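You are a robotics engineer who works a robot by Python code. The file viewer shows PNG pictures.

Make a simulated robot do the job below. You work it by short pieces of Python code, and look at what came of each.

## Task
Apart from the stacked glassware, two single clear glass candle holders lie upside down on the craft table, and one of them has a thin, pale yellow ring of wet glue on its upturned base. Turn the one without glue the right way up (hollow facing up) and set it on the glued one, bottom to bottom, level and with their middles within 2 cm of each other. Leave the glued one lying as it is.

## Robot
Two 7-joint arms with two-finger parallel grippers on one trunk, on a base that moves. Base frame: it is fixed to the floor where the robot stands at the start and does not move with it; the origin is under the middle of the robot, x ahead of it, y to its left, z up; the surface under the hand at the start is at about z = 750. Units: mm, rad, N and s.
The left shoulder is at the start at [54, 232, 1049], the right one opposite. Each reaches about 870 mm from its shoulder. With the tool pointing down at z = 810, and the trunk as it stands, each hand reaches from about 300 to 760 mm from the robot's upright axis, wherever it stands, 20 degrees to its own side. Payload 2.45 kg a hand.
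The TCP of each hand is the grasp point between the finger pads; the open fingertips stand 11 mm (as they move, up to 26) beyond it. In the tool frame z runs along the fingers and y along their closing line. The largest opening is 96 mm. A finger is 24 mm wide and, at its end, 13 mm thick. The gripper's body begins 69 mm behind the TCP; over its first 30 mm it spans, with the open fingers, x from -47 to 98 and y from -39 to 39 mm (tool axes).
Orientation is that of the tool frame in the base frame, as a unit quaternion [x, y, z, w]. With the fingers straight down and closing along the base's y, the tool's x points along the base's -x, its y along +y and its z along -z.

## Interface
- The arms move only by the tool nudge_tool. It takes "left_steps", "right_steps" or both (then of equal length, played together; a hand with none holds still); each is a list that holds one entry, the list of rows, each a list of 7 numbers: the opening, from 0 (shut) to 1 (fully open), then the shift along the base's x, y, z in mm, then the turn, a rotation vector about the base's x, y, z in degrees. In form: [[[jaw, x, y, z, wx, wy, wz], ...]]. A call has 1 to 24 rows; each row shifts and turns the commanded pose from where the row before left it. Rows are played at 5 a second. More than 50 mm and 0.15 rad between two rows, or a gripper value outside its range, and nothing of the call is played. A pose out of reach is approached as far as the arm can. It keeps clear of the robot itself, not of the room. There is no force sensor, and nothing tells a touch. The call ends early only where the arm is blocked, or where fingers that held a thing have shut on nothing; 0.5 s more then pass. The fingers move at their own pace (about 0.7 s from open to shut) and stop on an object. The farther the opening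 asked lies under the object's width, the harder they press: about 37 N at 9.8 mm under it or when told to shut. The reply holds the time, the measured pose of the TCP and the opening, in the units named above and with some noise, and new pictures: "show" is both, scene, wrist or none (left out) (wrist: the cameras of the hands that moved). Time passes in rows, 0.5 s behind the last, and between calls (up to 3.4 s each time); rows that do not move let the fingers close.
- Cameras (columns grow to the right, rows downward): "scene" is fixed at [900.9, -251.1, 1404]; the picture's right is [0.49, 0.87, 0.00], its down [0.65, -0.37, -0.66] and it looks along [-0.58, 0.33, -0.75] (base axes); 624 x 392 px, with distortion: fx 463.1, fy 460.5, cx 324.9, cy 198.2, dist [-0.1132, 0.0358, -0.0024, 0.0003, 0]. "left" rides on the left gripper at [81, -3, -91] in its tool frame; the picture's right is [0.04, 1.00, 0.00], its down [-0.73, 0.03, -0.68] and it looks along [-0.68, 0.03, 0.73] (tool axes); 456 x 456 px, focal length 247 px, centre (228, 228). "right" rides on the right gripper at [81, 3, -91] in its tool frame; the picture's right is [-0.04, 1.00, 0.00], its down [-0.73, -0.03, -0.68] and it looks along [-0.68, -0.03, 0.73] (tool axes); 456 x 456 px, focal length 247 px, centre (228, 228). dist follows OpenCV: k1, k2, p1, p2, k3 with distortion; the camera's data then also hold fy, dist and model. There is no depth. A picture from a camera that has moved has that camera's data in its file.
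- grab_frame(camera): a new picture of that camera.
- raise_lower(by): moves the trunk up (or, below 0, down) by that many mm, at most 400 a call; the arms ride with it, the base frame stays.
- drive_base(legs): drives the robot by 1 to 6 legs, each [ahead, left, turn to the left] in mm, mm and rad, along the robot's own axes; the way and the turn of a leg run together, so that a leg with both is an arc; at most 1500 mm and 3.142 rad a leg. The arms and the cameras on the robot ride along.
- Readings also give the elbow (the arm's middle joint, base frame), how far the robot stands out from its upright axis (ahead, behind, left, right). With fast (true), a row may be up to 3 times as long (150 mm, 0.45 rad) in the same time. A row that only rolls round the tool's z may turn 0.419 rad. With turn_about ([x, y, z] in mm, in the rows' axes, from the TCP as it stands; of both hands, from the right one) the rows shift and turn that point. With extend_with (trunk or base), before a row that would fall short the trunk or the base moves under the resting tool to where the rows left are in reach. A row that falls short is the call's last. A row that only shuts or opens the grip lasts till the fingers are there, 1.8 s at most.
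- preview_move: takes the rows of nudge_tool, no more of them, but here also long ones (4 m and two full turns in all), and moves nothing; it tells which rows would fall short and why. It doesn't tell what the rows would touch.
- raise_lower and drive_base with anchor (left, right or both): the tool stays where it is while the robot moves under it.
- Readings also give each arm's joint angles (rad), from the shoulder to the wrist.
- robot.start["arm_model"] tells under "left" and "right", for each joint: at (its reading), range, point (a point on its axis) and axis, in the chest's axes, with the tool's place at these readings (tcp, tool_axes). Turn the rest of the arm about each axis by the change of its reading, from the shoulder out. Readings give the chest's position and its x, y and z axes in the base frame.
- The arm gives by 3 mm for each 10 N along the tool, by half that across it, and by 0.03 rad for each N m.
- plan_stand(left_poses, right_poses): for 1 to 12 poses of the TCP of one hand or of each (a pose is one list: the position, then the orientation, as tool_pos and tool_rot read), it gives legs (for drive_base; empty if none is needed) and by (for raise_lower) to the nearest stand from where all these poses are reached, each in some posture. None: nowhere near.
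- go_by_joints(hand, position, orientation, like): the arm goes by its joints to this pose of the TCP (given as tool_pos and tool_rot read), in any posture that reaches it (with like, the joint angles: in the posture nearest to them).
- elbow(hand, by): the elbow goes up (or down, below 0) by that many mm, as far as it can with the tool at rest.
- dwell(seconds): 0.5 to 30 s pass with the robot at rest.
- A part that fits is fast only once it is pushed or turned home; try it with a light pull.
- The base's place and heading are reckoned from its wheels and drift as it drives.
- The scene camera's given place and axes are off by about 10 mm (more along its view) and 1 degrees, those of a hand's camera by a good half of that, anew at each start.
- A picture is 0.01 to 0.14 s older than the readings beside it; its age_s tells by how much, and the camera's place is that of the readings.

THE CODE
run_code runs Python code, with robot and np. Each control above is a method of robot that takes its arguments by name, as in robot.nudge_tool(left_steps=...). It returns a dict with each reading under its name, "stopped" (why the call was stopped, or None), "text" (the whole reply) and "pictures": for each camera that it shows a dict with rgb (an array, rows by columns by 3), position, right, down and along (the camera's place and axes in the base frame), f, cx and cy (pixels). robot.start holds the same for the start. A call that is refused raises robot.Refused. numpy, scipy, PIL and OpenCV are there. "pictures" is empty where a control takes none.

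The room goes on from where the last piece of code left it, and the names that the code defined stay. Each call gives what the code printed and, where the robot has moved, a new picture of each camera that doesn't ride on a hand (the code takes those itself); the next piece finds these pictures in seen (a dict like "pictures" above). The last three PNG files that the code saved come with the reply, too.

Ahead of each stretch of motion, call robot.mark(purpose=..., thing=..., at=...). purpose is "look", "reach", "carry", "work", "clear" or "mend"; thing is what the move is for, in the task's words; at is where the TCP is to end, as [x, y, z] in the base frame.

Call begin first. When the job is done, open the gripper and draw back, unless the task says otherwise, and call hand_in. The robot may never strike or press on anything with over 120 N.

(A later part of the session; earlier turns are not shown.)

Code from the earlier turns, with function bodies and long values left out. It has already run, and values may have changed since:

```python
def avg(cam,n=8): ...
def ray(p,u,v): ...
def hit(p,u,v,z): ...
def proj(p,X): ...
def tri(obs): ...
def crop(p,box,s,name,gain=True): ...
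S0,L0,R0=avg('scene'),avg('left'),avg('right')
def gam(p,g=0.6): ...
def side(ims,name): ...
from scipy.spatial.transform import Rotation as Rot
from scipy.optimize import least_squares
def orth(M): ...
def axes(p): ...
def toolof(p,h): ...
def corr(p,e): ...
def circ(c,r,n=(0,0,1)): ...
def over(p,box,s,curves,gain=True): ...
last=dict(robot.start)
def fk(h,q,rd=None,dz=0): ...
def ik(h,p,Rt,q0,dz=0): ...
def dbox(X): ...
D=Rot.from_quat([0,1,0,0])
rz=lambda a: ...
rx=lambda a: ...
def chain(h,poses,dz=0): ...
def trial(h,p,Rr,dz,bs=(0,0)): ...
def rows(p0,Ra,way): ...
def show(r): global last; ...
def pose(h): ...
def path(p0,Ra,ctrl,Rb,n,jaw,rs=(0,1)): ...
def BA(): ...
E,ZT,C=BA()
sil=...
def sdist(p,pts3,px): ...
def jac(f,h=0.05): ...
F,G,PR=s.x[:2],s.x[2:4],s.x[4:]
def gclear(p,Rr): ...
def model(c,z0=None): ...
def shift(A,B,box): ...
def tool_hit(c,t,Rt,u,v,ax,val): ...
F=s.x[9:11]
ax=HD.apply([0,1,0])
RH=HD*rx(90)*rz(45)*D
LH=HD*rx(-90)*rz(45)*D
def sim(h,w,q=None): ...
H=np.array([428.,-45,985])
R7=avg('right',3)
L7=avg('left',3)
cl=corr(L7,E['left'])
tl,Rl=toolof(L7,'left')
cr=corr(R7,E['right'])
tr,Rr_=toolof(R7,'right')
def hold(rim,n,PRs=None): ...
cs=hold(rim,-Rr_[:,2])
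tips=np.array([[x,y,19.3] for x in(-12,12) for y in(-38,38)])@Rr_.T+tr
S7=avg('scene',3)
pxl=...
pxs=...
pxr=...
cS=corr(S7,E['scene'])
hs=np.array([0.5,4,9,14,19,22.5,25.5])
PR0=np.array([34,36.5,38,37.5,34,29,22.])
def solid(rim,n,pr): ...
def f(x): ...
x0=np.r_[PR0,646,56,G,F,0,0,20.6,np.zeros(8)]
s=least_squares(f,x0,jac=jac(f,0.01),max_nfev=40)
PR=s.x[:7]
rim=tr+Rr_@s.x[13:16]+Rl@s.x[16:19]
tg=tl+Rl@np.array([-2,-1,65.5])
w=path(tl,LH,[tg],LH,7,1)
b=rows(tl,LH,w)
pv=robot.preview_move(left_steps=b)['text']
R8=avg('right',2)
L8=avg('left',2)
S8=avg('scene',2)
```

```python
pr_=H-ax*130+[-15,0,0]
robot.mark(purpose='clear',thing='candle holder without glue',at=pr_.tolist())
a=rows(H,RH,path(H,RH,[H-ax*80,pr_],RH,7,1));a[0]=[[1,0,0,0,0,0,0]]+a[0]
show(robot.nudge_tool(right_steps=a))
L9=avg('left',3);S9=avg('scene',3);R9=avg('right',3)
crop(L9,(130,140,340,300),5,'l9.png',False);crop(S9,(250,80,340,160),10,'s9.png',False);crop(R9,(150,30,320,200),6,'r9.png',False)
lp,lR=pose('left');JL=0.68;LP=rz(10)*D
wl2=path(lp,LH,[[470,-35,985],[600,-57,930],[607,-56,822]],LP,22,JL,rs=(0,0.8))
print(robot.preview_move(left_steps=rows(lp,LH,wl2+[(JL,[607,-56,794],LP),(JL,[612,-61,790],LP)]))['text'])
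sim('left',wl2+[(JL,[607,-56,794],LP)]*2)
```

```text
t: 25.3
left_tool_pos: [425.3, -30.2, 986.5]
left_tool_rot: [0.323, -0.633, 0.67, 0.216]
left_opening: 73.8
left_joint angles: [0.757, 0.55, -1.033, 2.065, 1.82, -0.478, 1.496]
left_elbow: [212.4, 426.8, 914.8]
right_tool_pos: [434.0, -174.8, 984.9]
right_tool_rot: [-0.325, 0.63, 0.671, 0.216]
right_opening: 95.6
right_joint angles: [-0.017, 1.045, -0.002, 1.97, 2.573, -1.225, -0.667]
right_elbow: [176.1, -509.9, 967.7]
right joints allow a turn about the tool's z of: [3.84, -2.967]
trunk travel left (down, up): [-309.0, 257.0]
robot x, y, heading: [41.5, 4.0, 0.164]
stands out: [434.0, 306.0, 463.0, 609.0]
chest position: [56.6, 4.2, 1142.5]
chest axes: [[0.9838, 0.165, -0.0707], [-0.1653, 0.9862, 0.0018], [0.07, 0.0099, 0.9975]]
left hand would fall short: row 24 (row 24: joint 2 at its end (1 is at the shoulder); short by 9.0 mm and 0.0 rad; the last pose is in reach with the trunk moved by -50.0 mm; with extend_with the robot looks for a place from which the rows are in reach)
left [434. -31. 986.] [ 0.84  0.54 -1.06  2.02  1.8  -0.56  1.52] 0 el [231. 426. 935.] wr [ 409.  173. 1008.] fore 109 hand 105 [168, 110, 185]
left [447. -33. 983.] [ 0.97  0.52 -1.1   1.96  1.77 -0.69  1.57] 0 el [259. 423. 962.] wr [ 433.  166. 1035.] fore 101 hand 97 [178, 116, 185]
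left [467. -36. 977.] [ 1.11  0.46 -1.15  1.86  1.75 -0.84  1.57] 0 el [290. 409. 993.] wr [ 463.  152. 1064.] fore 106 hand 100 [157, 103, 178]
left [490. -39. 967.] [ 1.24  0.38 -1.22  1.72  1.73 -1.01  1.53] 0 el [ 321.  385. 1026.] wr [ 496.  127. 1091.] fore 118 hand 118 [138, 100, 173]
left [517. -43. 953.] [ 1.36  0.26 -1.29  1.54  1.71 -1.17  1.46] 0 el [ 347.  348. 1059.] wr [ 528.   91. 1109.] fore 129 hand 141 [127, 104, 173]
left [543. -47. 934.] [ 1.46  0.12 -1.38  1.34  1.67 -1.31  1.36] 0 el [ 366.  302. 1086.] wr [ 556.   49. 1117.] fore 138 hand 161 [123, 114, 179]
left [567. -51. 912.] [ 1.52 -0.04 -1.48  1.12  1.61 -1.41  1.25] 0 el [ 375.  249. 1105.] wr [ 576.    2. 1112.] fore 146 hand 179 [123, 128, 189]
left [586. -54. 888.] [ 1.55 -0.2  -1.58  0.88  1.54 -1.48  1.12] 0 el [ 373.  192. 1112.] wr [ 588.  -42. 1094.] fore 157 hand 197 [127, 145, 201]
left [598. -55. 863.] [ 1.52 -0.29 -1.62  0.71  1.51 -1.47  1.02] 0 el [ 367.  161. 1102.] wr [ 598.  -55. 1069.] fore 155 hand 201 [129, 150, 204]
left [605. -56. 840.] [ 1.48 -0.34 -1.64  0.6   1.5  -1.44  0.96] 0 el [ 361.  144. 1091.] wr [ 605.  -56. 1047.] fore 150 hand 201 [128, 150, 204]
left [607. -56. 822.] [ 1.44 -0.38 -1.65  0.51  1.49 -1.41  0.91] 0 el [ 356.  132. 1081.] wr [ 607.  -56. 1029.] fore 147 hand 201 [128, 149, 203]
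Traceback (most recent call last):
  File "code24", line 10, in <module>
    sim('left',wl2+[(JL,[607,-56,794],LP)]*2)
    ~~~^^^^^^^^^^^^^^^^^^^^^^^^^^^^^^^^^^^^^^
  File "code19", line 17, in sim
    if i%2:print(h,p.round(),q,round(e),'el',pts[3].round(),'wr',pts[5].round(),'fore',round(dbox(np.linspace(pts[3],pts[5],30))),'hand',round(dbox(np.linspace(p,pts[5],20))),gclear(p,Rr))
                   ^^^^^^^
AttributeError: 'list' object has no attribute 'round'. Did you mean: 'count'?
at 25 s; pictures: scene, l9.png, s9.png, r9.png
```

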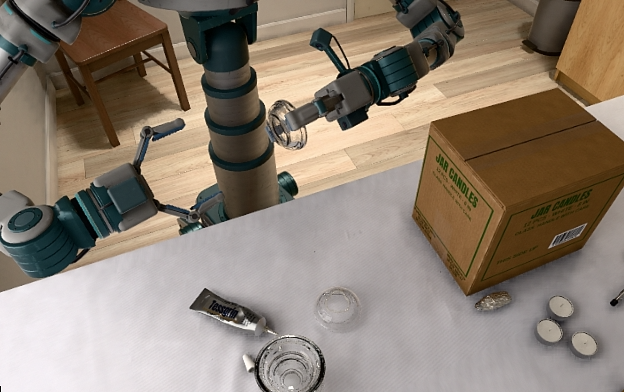

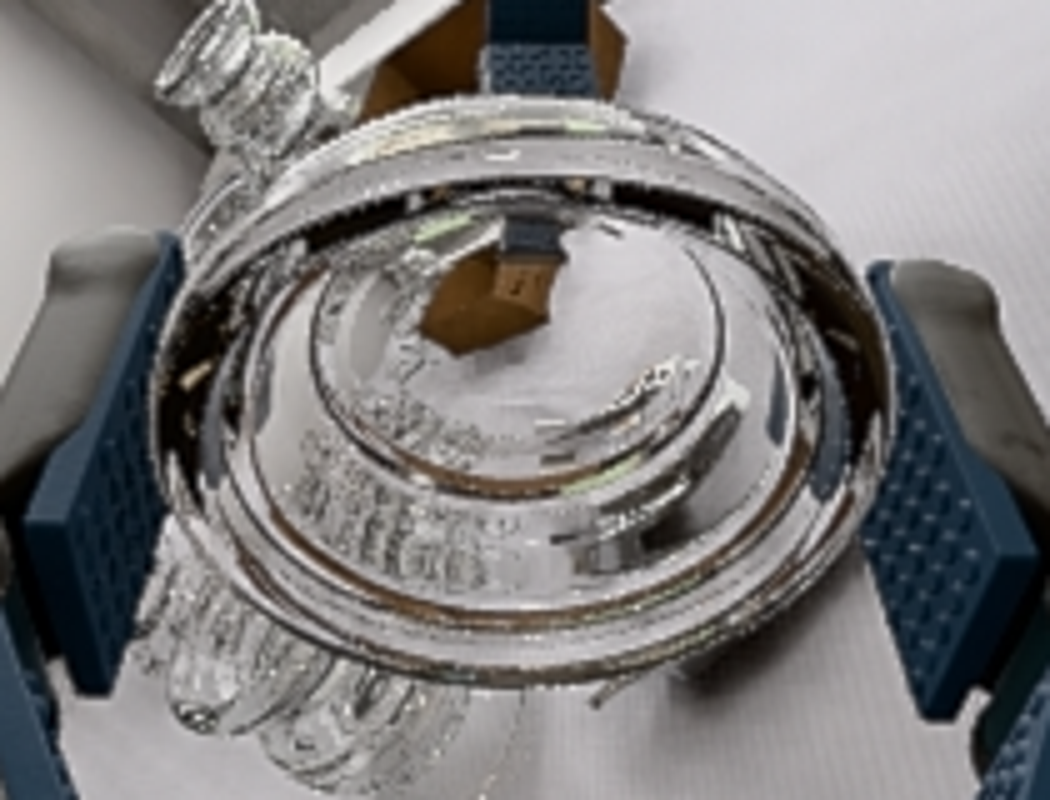

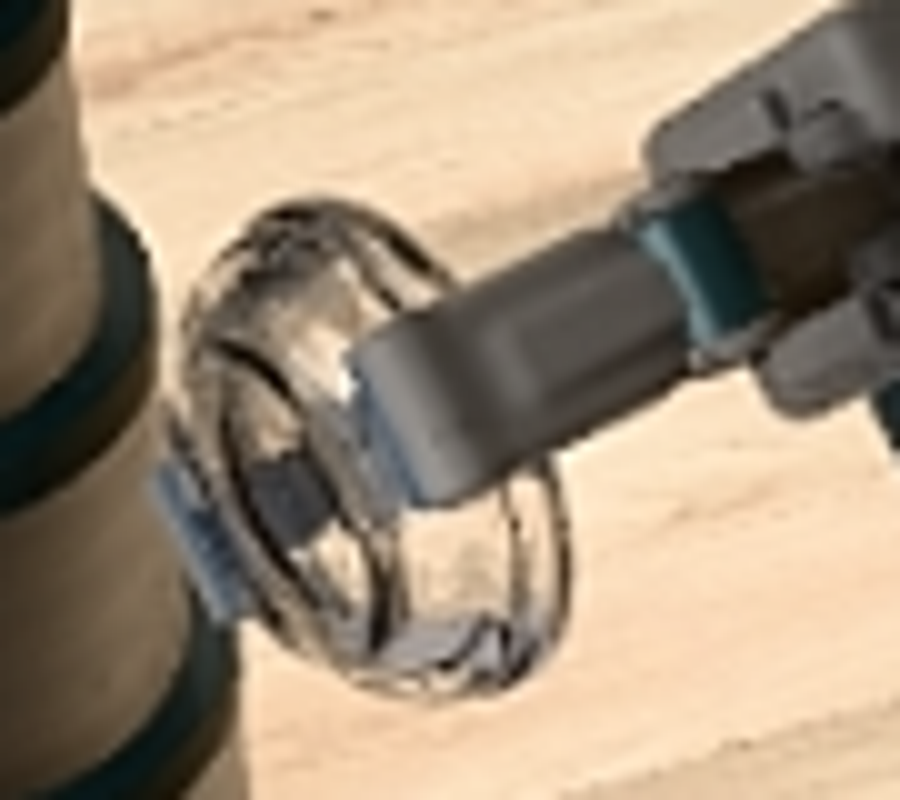

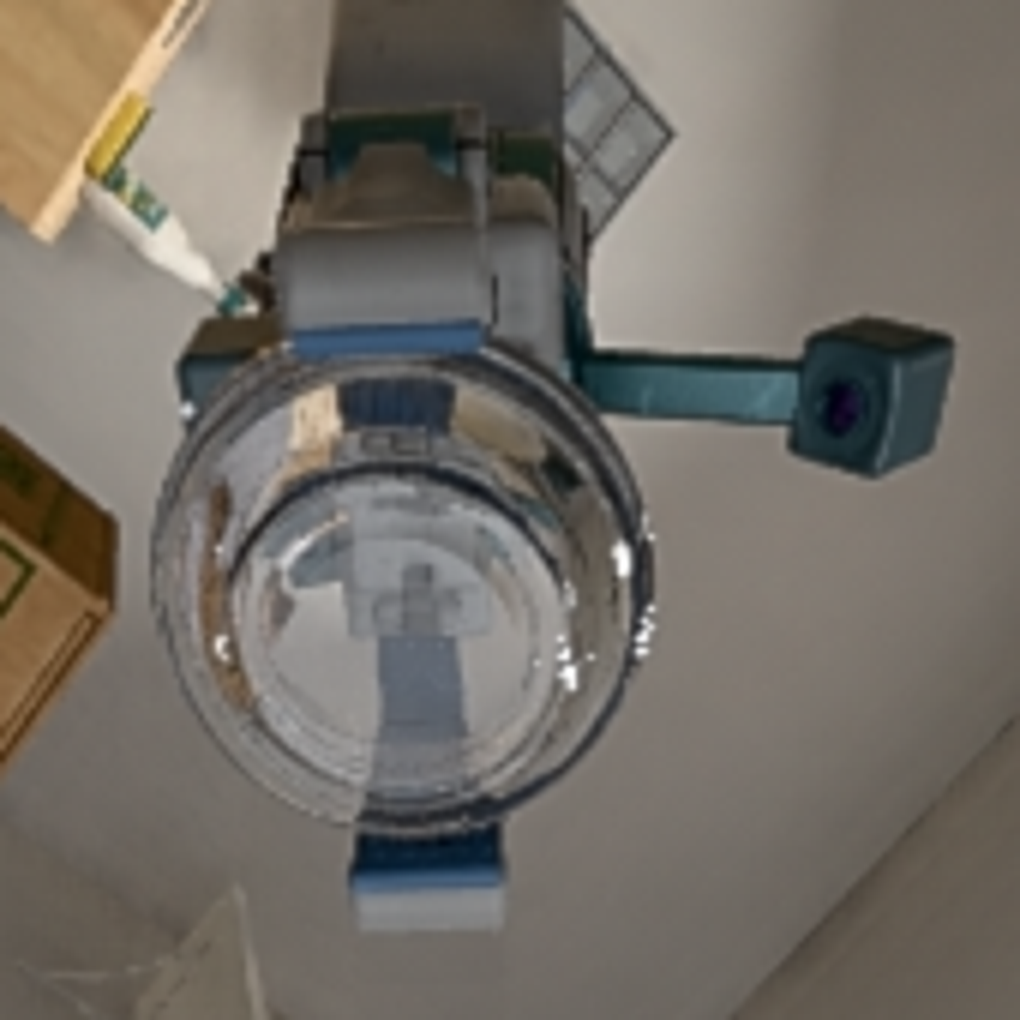

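```python
LP=rz(0)*D
Lnow=Rot.from_matrix(orth(toolof(L9,'left')[1]+lR.as_matrix()))
wl2=path(lp,Lnow,[[470,-38,992],[600,-56,950],[607,-56,855]],LP,22,JL,rs=(0,0.88))
b=rows(lp,Lnow,wl2);print(np.linalg.norm(np.array(b)[0][:,4:],axis=1).max())
robot.mark(purpose='carry',thing='candle holder without glue',at=[607,-56,795])
r=robot.nudge_tool(left_steps=b);show(r)
pts=fk('left',last['left_joint angles'])[2];cl_=dbox(np.linspace(pts[3],pts[5],30));print('clear',cl_)
assert r['stopped'] is None and cl_>120
show(robot.raise_lower(by=-35))
L10=avg('left',3);S10=avg('scene',3)
cl=corr(L10,E['left']);tl,Rl=toolof(L10,'left');print(tl,Rl)
over(cl,(60,60,400,330),3,model(G),False).save('l10.png');crop(S10,(280,220,400,345),8,'s10.png',False)
crop(L10,(130,100,340,300),5,'l10b.png',False)
```

```text
6.543547618716162
t: 30.8
left_tool_pos: [607.1, -58.9, 852.1]
left_tool_rot: [0.001, 1.0, -0.002, -0.001]
left_opening: 73.8
left_joint angles: [1.497, -0.314, -1.595, 0.674, 1.475, -1.47, 0.827]
left_elbow: [366.2, 157.0, 1100.1]
right_tool_pos: [434.3, -174.6, 984.9]
right_tool_rot: [-0.324, 0.63, 0.672, 0.217]
right_opening: 95.6
right_joint angles: [-0.016, 1.047, -0.003, 1.977, 2.573, -1.22, -0.663]
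right_elbow: [180.8, -505.2, 967.5]
left joints allow a turn about the tool's z of: [3.665, -2.094]
trunk travel left (down, up): [-309.0, 257.0]
robot x, y, heading: [41.5, 4.0, 0.164]
stands out: [601.0, 306.0, 299.0, 611.0]
chest position: [58.2, 2.2, 1141.2]
chest axes: [[0.9837, 0.1651, -0.0717], [-0.1652, 0.9862, 0.0037], [0.0713, 0.0082, 0.9974]]
clear 153.29831512770133
t: 31.9
left_tool_pos: [607.6, -58.1, 819.1]
left_tool_rot: [0.001, 1.0, -0.002, 0.0]
left_opening: 73.8
left_joint angles: [1.292, -0.354, -1.016, 0.728, 0.82, -1.703, 0.756]
left_elbow: [357.2, 147.9, 1008.9]
right_tool_pos: [435.7, -175.4, 950.4]
right_tool_rot: [-0.323, 0.63, 0.672, 0.216]
right_opening: 95.6
right_joint angles: [0.047, 0.702, 0.229, 1.993, 2.29, -1.463, -0.374]
right_elbow: [171.1, -440.6, 845.5]
trunk travel left (down, up): [-274.0, 292.0]
robot x, y, heading: [41.6, 4.0, 0.164]
stands out: [603.0, 306.0, 300.0, 533.0]
chest position: [64.2, 3.9, 1106.8]
chest axes: [[0.981, 0.1648, -0.102], [-0.1653, 0.9862, 0.0034], [0.1012, 0.0135, 0.9948]]
[606.7  -58.5  818.19] [[-1.    0.    0.  ]
 [ 0.    1.   -0.01]
 [-0.   -0.01 -1.  ]]
at 32 s; pictures: scene, l10.png, s10.png, l10b.png
```

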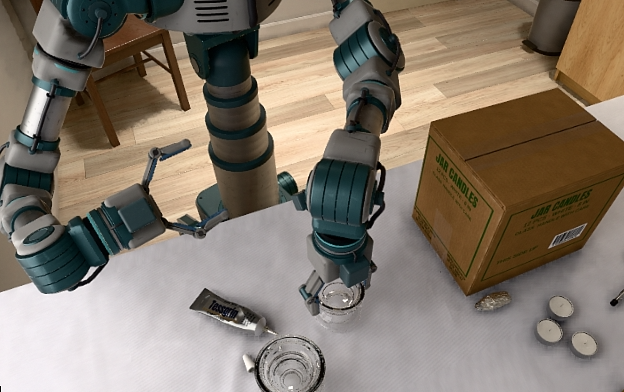

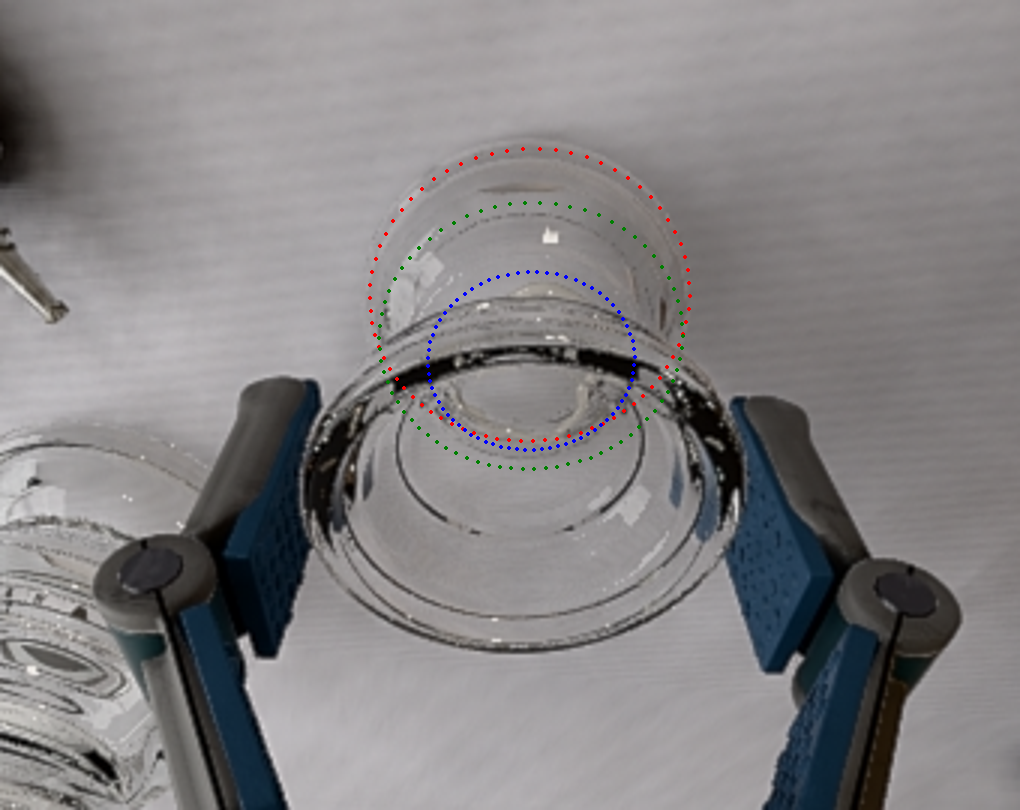

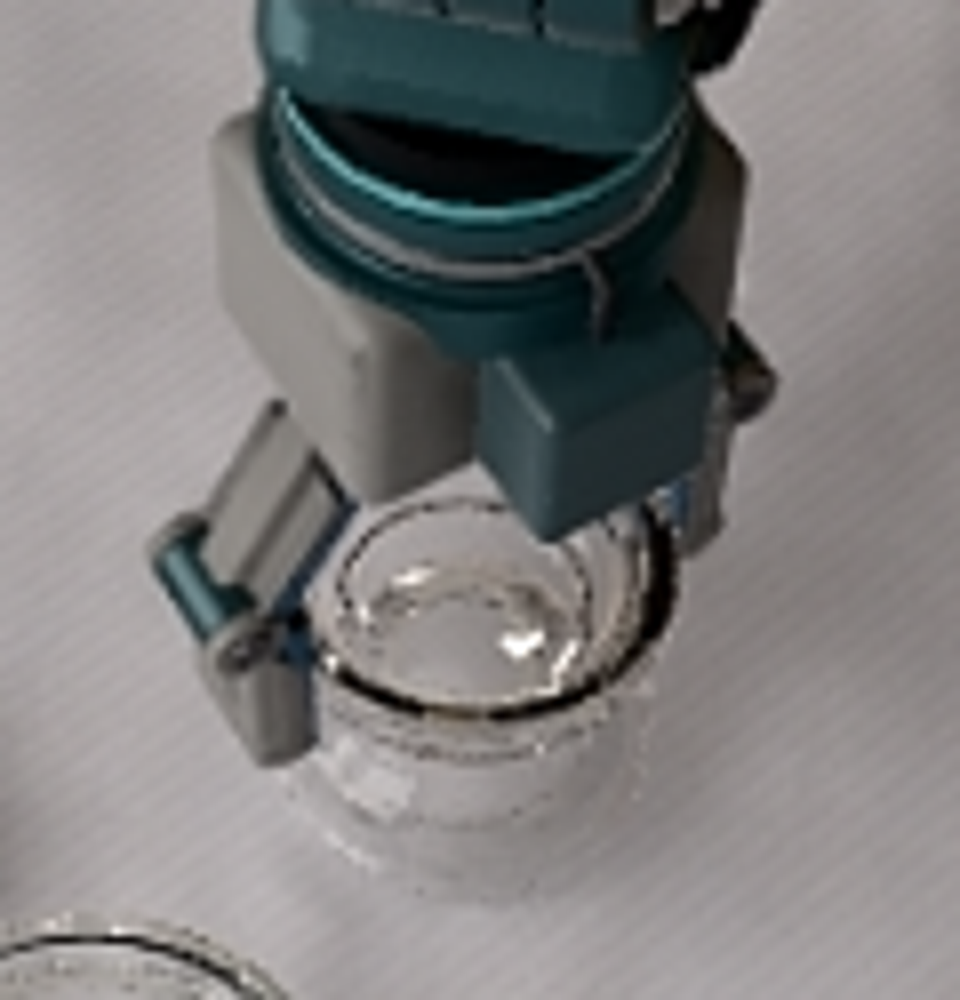

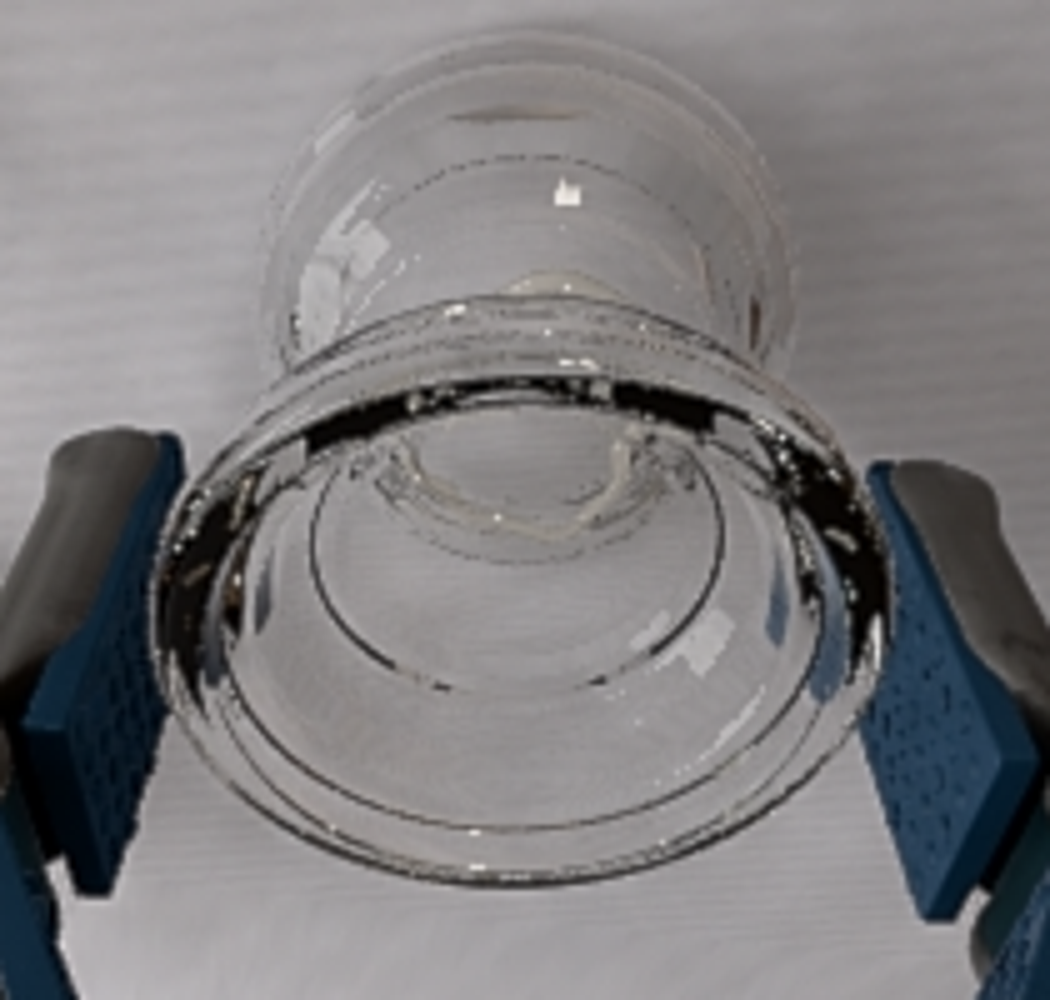

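```python
pxh=np.array([(150,600),(185,488),(280,378),(400,315),(530,293),(670,322),(780,395),(860,490),(893,610),(865,725),(770,815),(650,868),(510,888),(370,863),(250,797),(172,705)])/5+[130,100]
pxg=np.array([(255,290),(280,200),(350,102),(440,45),(540,31),(650,62),(745,138),(790,230),(798,310)])/5+[130,100]
pxr9=np.array([(150,570),(185,440),(260,358),(540,365),(625,460),(657,580),(625,700),(540,795),(420,835),(300,808),(205,725)])/6+[150,30]
pxb9=np.array([(230,600),(270,510),(385,462),(500,495),(575,590),(540,740),(420,800),(290,750)])/6+[150,30]
pxs9=np.array([(182,340),(205,265),(260,215),(320,197),(400,232),(455,290),(555,460),(574,560),(555,650),(480,700),(380,685),(290,615),(215,490)])/10+[250,80]
t9,R9l=toolof(L9,'left');cr9=corr(R9,E['right']);cS9=corr(S9,E['scene'])
def f(x):
    n=np.array([x[3],x[4],1]);n/=np.linalg.norm(n)
    r=[sdist(cl,solid(tl+Rl@x[:3],Rl@n,PR),pxh),sdist(cl,solid(np.array([x[5],x[6],ZT+x[7]]),[0,0,1],PR),pxg),
       sdist(cr9,solid(t9+R9l@x[:3]+x[8:11],R9l@n,PR),pxr9),sdist(cS9,solid(t9+R9l@x[:3]+x[11:14],R9l@n,PR),pxs9)]
    return np.r_[np.concatenate(r)/.5,x[7]/1.,x[8:14]/2.5]
s=least_squares(f,np.r_[0,0,-3,0,0,G,np.zeros(7)],jac=jac(f,.01),max_nfev=40);print(s.x,np.degrees(s.x[3:5]),s.fun.std())
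print(np.sqrt(np.diag(np.linalg.inv(s.jac.T@s.jac))))
n=np.array([*s.x[3:5],1]);print('base centre',tl+Rl@(s.x[:3]+25*n),'axis',Rl@n)
print(robot.preview_move(left_steps=[[[JL,-1,2,-26,0,0,0]]])['text'])
```

```text
[ -1.73  -0.55  -2.     0.03   0.02 605.18 -57.55  -0.34  -2.37   4.54
   1.82   0.03   3.51   0.61] [1.45 1.3 ] 0.9875914205042429
[0.17 0.12 0.28 0.01 0.01 0.22 0.15 0.7  0.27 0.82 0.28 1.58 0.74 1.4 ]
base centre [607.8  -58.61 795.19] axis [-0.03  0.02 -1.  ]
every row is in reach
at 32 s; pictures: scene
```

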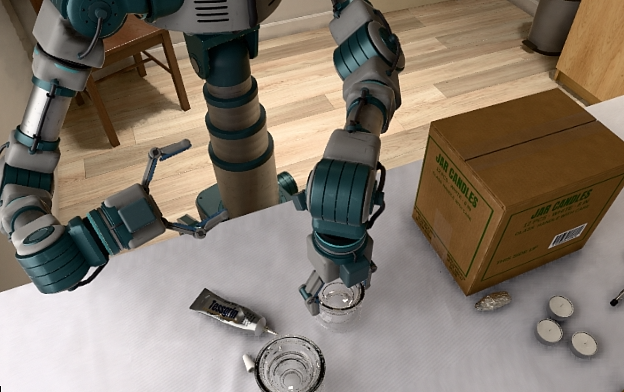

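```python
robot.mark(purpose='carry',thing='candle holder without glue',at=[604.5,-57.3,795])
b=[[[JL,-1.2,.6,-6,-.2,-.4,0],[JL,-1.2,.6,-7,-.2,-.4,0],[JL,0,0,-4.5,0,0,0],[JL,0,0,-3,0,0,0],[JL,0,0,-2,0,0,0],[JL,0,0,-1.5,0,0,0]]]
show(robot.nudge_tool(left_steps=b))
L11=avg('left',3);S11=avg('scene',3)
cl=corr(L11,E['left']);tl,Rl=toolof(L11,'left');print(tl)
crop(S11,(280,240,400,345),8,'s11.png',False)
crop(L11,(130,100,340,300),5,'l11.png',False)
print(shift(L10,L11,(190,255,280,285)))
```

```text
t: 33.4
left_tool_pos: [606.6, -56.4, 799.7]
left_tool_rot: [0.002, 1.0, -0.001, 0.005]
left_opening: 73.8
left_joint angles: [1.262, -0.353, -1.03, 0.721, 0.799, -1.667, 0.749]
left_elbow: [356.6, 147.0, 996.1]
right_tool_pos: [433.7, -174.4, 950.7]
right_tool_rot: [-0.324, 0.629, 0.672, 0.217]
right_opening: 95.6
right_joint angles: [0.047, 0.702, 0.227, 1.993, 2.29, -1.463, -0.374]
right_elbow: [172.7, -438.3, 847.3]
left joints allow a turn about the tool's z of: [3.84, -2.269]
trunk travel left (down, up): [-274.0, 292.0]
robot x, y, heading: [41.6, 4.0, 0.164]
stands out: [600.0, 306.0, 301.0, 533.0]
chest position: [63.7, 5.2, 1106.6]
chest axes: [[0.9812, 0.1647, -0.1008], [-0.1653, 0.9862, 0.0028], [0.0999, 0.0139, 0.9949]]
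[604.83 -57.92 800.22]
(array([0., 0.]), 0.9027096629142761)
at 33 s; pictures: scene, s11.png, l11.png
```

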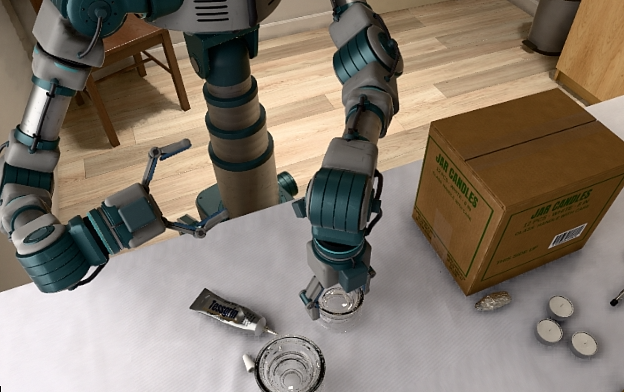

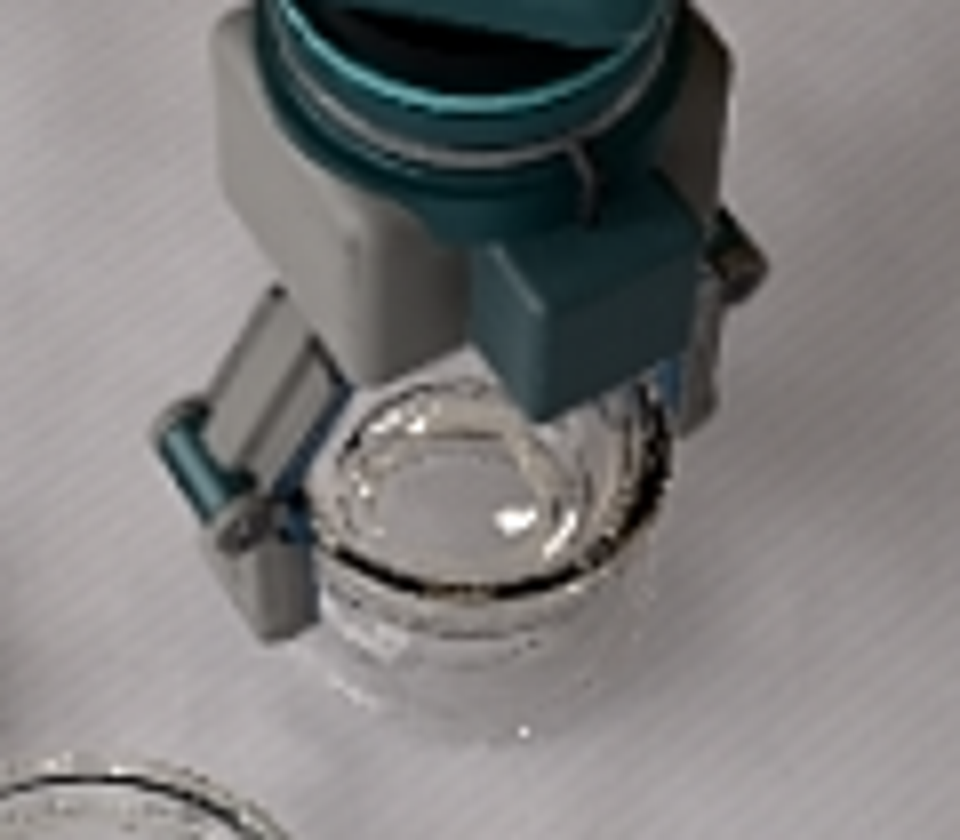

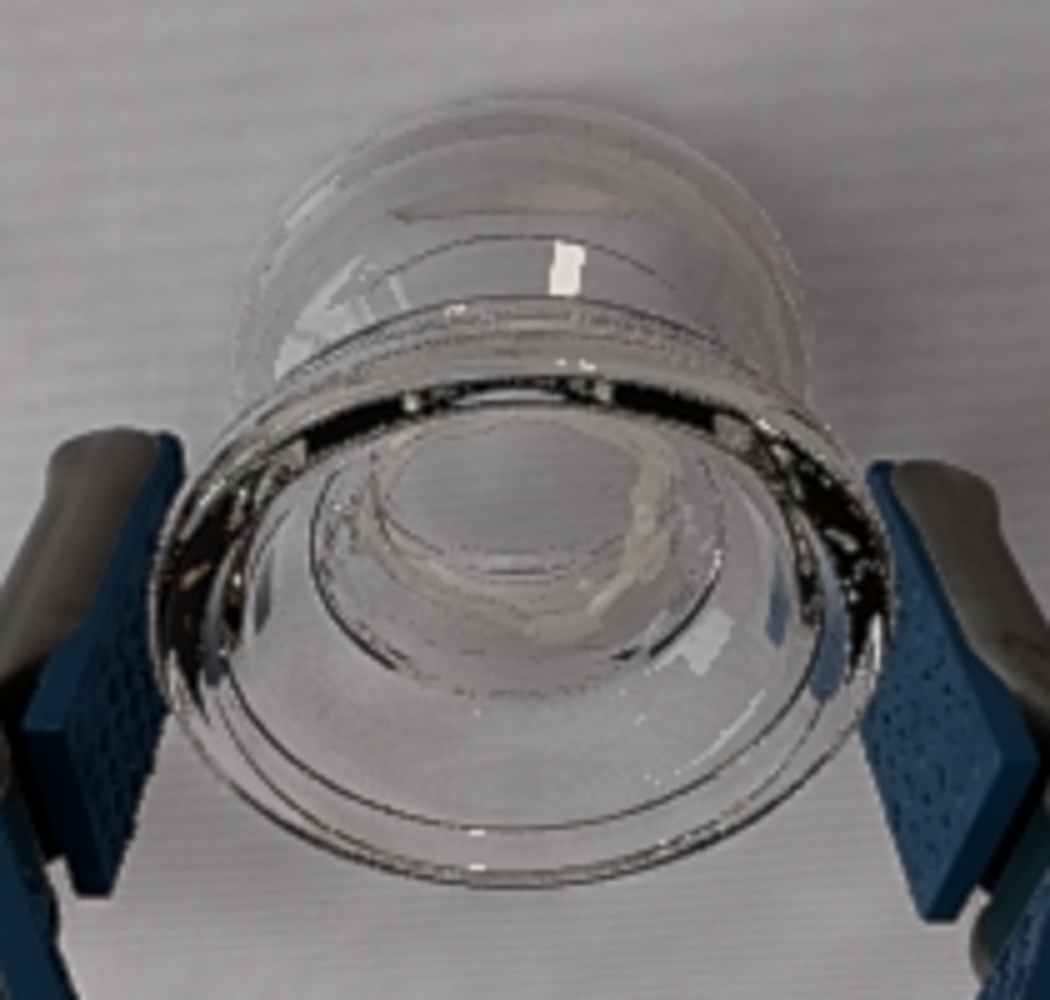

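```python
L11b=avg('left',2);print(toolof(L11b,'left')[0],shift(L11,L11b,(195,114,280,150)))
robot.mark(purpose='work',thing='candle holder without glue',at=[605,-57.3,798])
show(robot.nudge_tool(left_steps=[[[JL,0,0,-1,0,0,0],[JL,0,0,-1,0,0,0]]]))
L12=avg('left',3);S12=avg('scene',3);print(toolof(L12,'left')[0])
print('G',shift(L11b,L12,(195,114,280,150)),'held',shift(L11b,L12,(190,255,280,285)),'stack',shift(L11b,L12,(15,235,70,300)),'scene hand',shift(S11,S12,(305,245,365,285)))
crop(L12,(130,100,340,300),5,'l12.png',False)
```

```text
[604.83 -57.92 800.22] (array([0., 0.]), 0.9989168643951416)
t: 34.0
left_tool_pos: [606.7, -56.6, 799.5]
left_tool_rot: [0.002, 1.0, -0.001, 0.006]
left_opening: 73.8
left_joint angles: [1.262, -0.354, -1.031, 0.716, 0.798, -1.663, 0.749]
left_elbow: [352.1, 147.5, 996.9]
right_tool_pos: [433.7, -174.6, 950.6]
right_tool_rot: [-0.323, 0.63, 0.672, 0.216]
right_opening: 95.6
right_joint angles: [0.049, 0.702, 0.225, 1.991, 2.29, -1.463, -0.375]
right_elbow: [171.9, -442.1, 846.2]
left joints allow a turn about the tool's z of: [3.84, -2.269]
trunk travel left (down, up): [-274.0, 292.0]
robot x, y, heading: [41.5, 4.0, 0.164]
stands out: [600.0, 306.0, 301.0, 533.0]
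chest position: [61.7, 4.6, 1108.2]
chest axes: [[0.9812, 0.1647, -0.1005], [-0.1652, 0.9863, 0.0025], [0.0995, 0.0141, 0.9949]]
[605.18 -57.58 800.07]
G (array([ 0.25, -0.25]), 0.9805026650428772) held (array([0.25, 0.  ]), 0.9604085087776184) stack (array([-0.75,  1.  ]), 0.9309620261192322) scene hand (array([-0.5 ,  0.75]), 0.9943978190422058)
at 34 s; pictures: scene, l12.png
```

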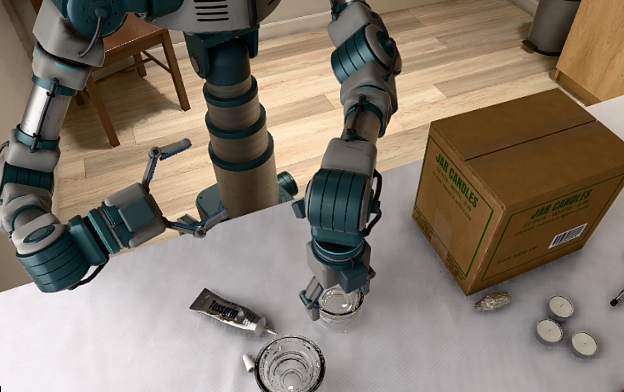

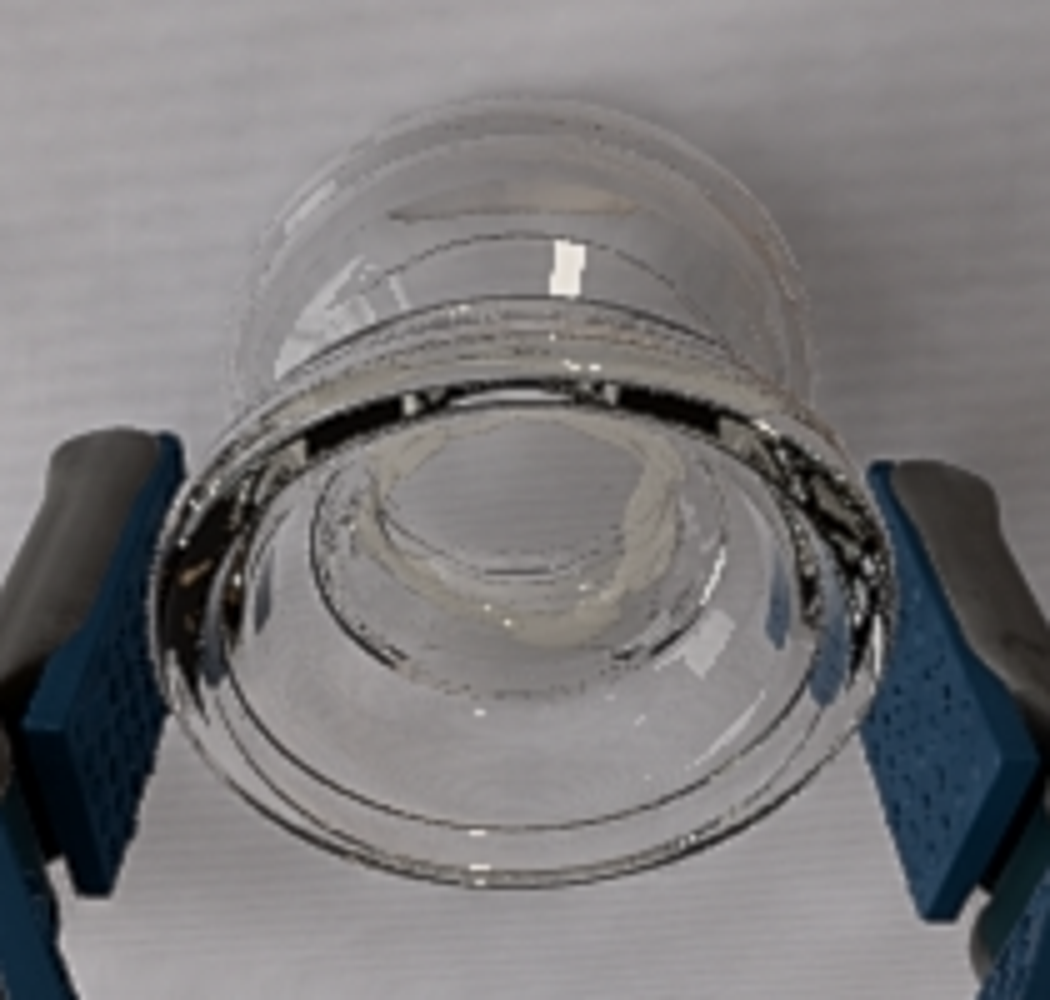

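```python
p0=np.array([605.5,-57,798.]);pe=np.array([565.,-55,945])
w=path(p0,LP,[[605.5,-57,880],pe],LP,9,1);sim('left',w)
robot.mark(purpose='clear',thing='stacked candle holders',at=pe.tolist())
b=rows(p0,LP,w);b[0]=[[JL,0,0,2.5,0,0,0],[0.8,0,0,0,0,0,0],[1,0,0,0,0,0,0]]+b[0]
show(robot.nudge_tool(left_steps=b))
L13=avg('left',4);S13=avg('scene',4)
crop(S13,(295,255,385,345),10,'s13.png',False)
crop(L13,(0,0,456,456),2,'l13.png',False)
crop(L13,(170,80,300,220),7,'l13b.png',True)
```

```text
left [604. -57. 826.] [ 1.31 -0.37 -1.01  0.69  0.82 -1.7   0.74] 0 el [ 355.  140. 1013.] wr [ 604.  -57. 1033.] fore 123 hand 202 [129, 157, 192]
left [598. -57. 865.] [ 1.34 -0.34 -0.98  0.79  0.84 -1.79  0.78] 0 el [ 360.  149. 1022.] wr [ 598.  -57. 1072.] fore 127 hand 203 [130, 158, 192]
left [585. -56. 905.] [ 1.36 -0.32 -0.95  0.9   0.87 -1.89  0.84] 0 el [ 364.  157. 1030.] wr [ 585.  -56. 1112.] fore 133 hand 204 [131, 160, 197]
left [571. -55. 935.] [ 1.38 -0.3  -0.92  1.    0.89 -1.98  0.9 ] 0 el [ 367.  164. 1034.] wr [ 571.  -55. 1142.] fore 139 hand 205 [132, 166, 205]
t: 37.5
left_tool_pos: [565.6, -54.4, 943.7]
left_tool_rot: [0.002, 1.0, -0.007, 0.007]
left_opening: 96.0
left_joint angles: [1.585, -0.169, -1.281, 1.107, 1.347, -1.778, 1.066]
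left_elbow: [384.5, 207.4, 1088.2]
right_tool_pos: [435.4, -174.8, 948.9]
right_tool_rot: [-0.323, 0.63, 0.672, 0.216]
right_opening: 95.6
right_joint angles: [0.047, 0.702, 0.227, 1.993, 2.29, -1.463, -0.374]
right_elbow: [173.2, -435.5, 844.4]
left joints allow a turn about the tool's z of: [4.014, -1.92]
trunk travel left (down, up): [-274.0, 292.0]
robot x, y, heading: [41.5, 4.0, 0.164]
stands out: [557.0, 306.0, 293.0, 533.0]
chest position: [65.6, 3.9, 1107.6]
chest axes: [[0.9811, 0.1647, -0.102], [-0.1652, 0.9862, 0.0031], [0.1011, 0.0138, 0.9948]]
at 38 s; pictures: scene, s13.png, l13.png, l13b.png
```

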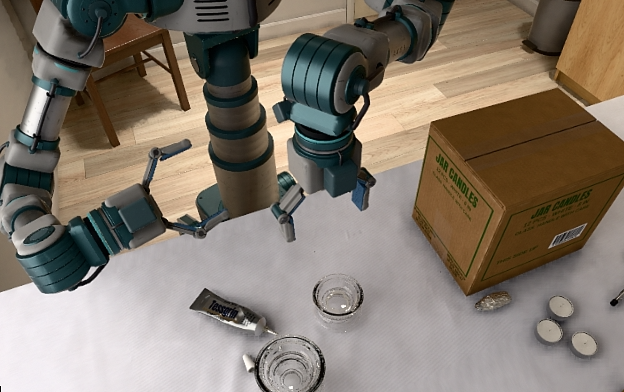

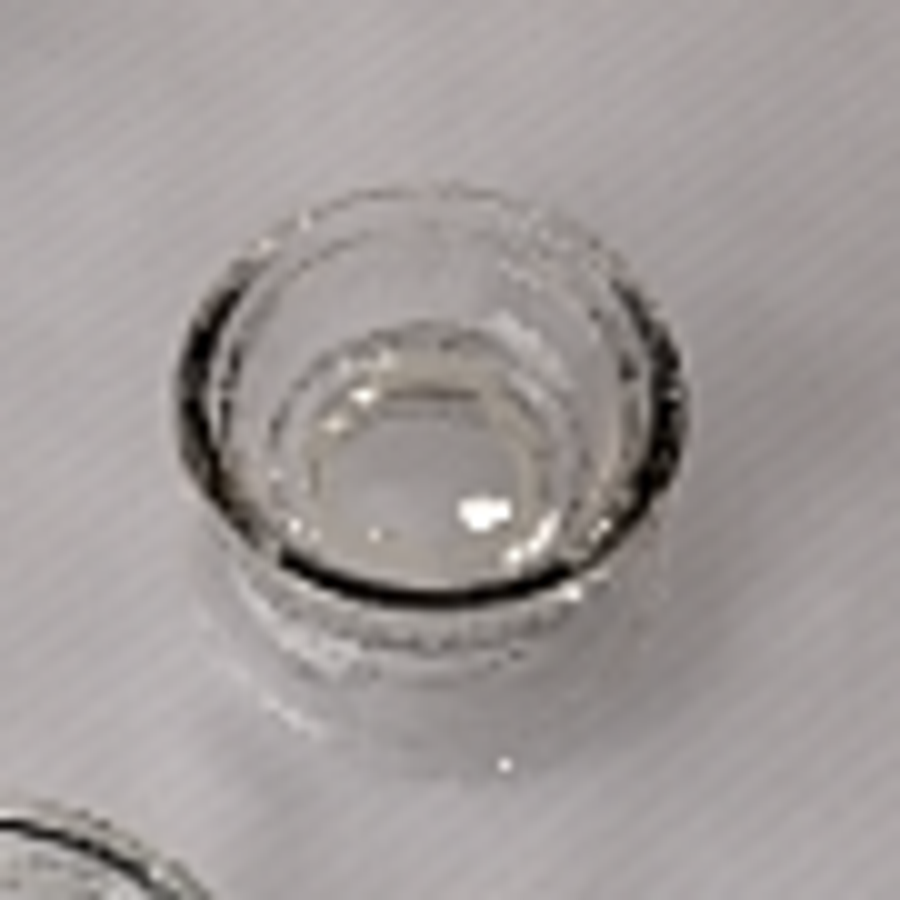

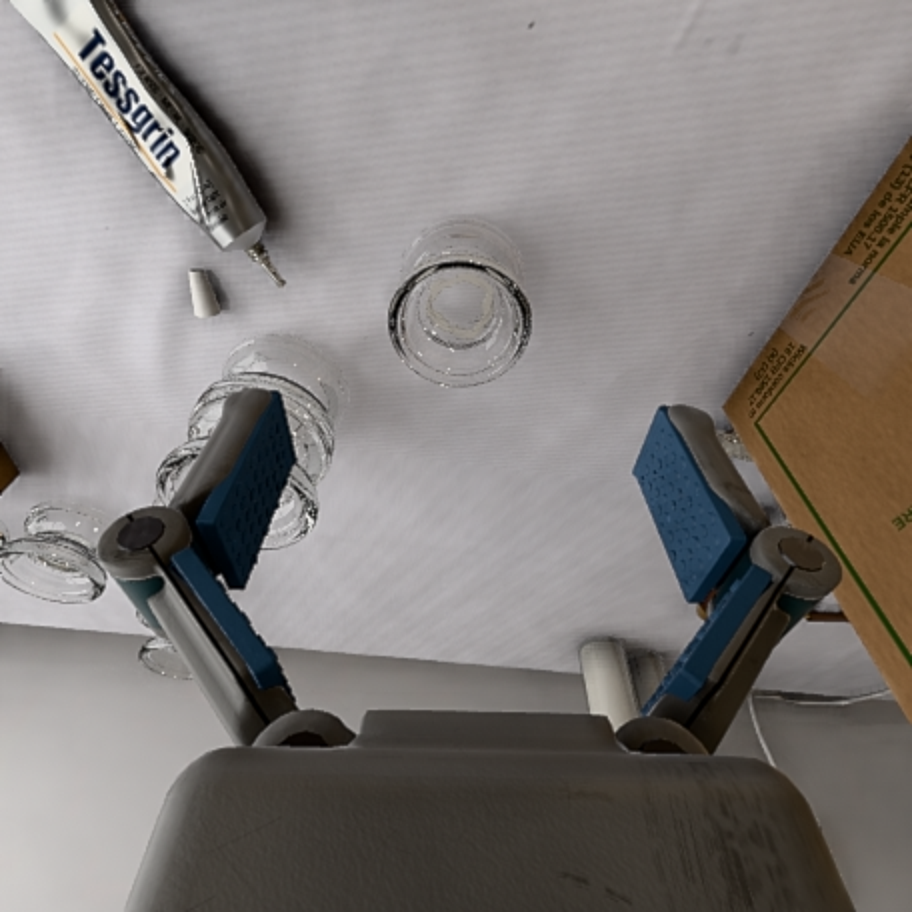

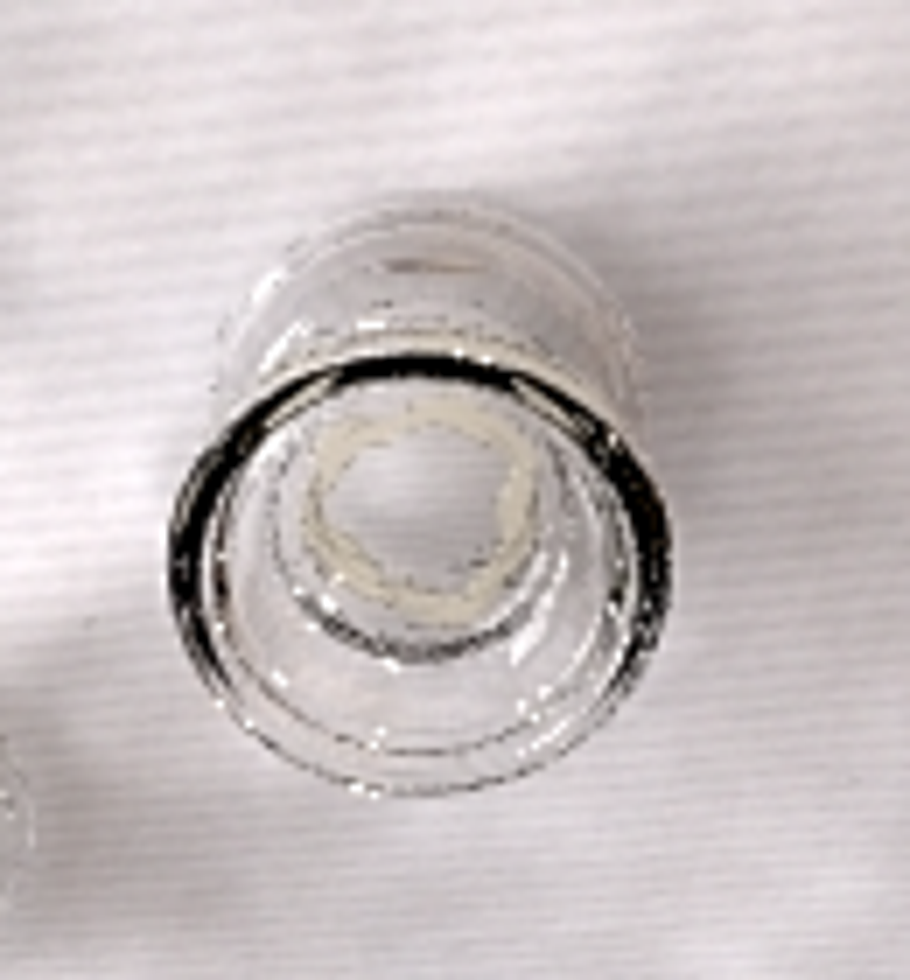

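```python
cl=corr(L13,E['left']);cS=corr(S13,E['scene'])
pt=np.array([(166,570),(195,450),(650,470),(674,575),(635,695),(540,775),(420,799),(300,770),(205,690)])/7+[170,80]
pb=np.array([(210,390),(255,275),(335,215),(430,192),(540,222),(625,315)])/7+[170,80]
ps=np.array([(172,400),(205,295),(300,212),(430,182),(570,220),(655,305),(690,410),(670,490),(190,480)])/10+[295,255]
def f(x):
    n=np.array([x[3],x[4],-1]);n/=np.linalg.norm(n)
    return np.r_[sdist(cl,solid(x[:3],n,PR),pt),sdist(cS,solid(x[:3],n,PR),ps),sdist(cl,solid(np.array([*x[5:7],ZT]),[0,0,1],PR),pb)]
s=least_squares(f,np.r_[G,802,0,0,G],jac=jac(f,.01));print('top',s.x[:3],'tilt deg',np.degrees(s.x[3:5]),'bottom',s.x[5:],'was',G,s.fun.std())
S14=avg('scene',6)
print('pair',shift(S13,S14,(310,270,366,335)),'box',shift(S0,S14,(470,200,590,270)),'tube',shift(S0,S14,(190,288,270,335)),'stack',shift(S0,S14,(255,338,325,378)))
```

```text
top [608.59 -57.58 803.15] tilt deg [-1.51  1.03] bottom [605.24 -56.9 ] was [606.94 -56.6 ] 0.4187609425004153
pair (array([0., 0.]), 0.9999256134033203) box (array([0., 0.]), 0.9895791411399841) tube (array([0., 0.]), 0.9942045211791992) stack (array([0., 0.]), 0.9953159093856812)
at 38 s; pictures: none, as the robot has not moved
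```

Request:
hand_in()

```text
Handed in.
```

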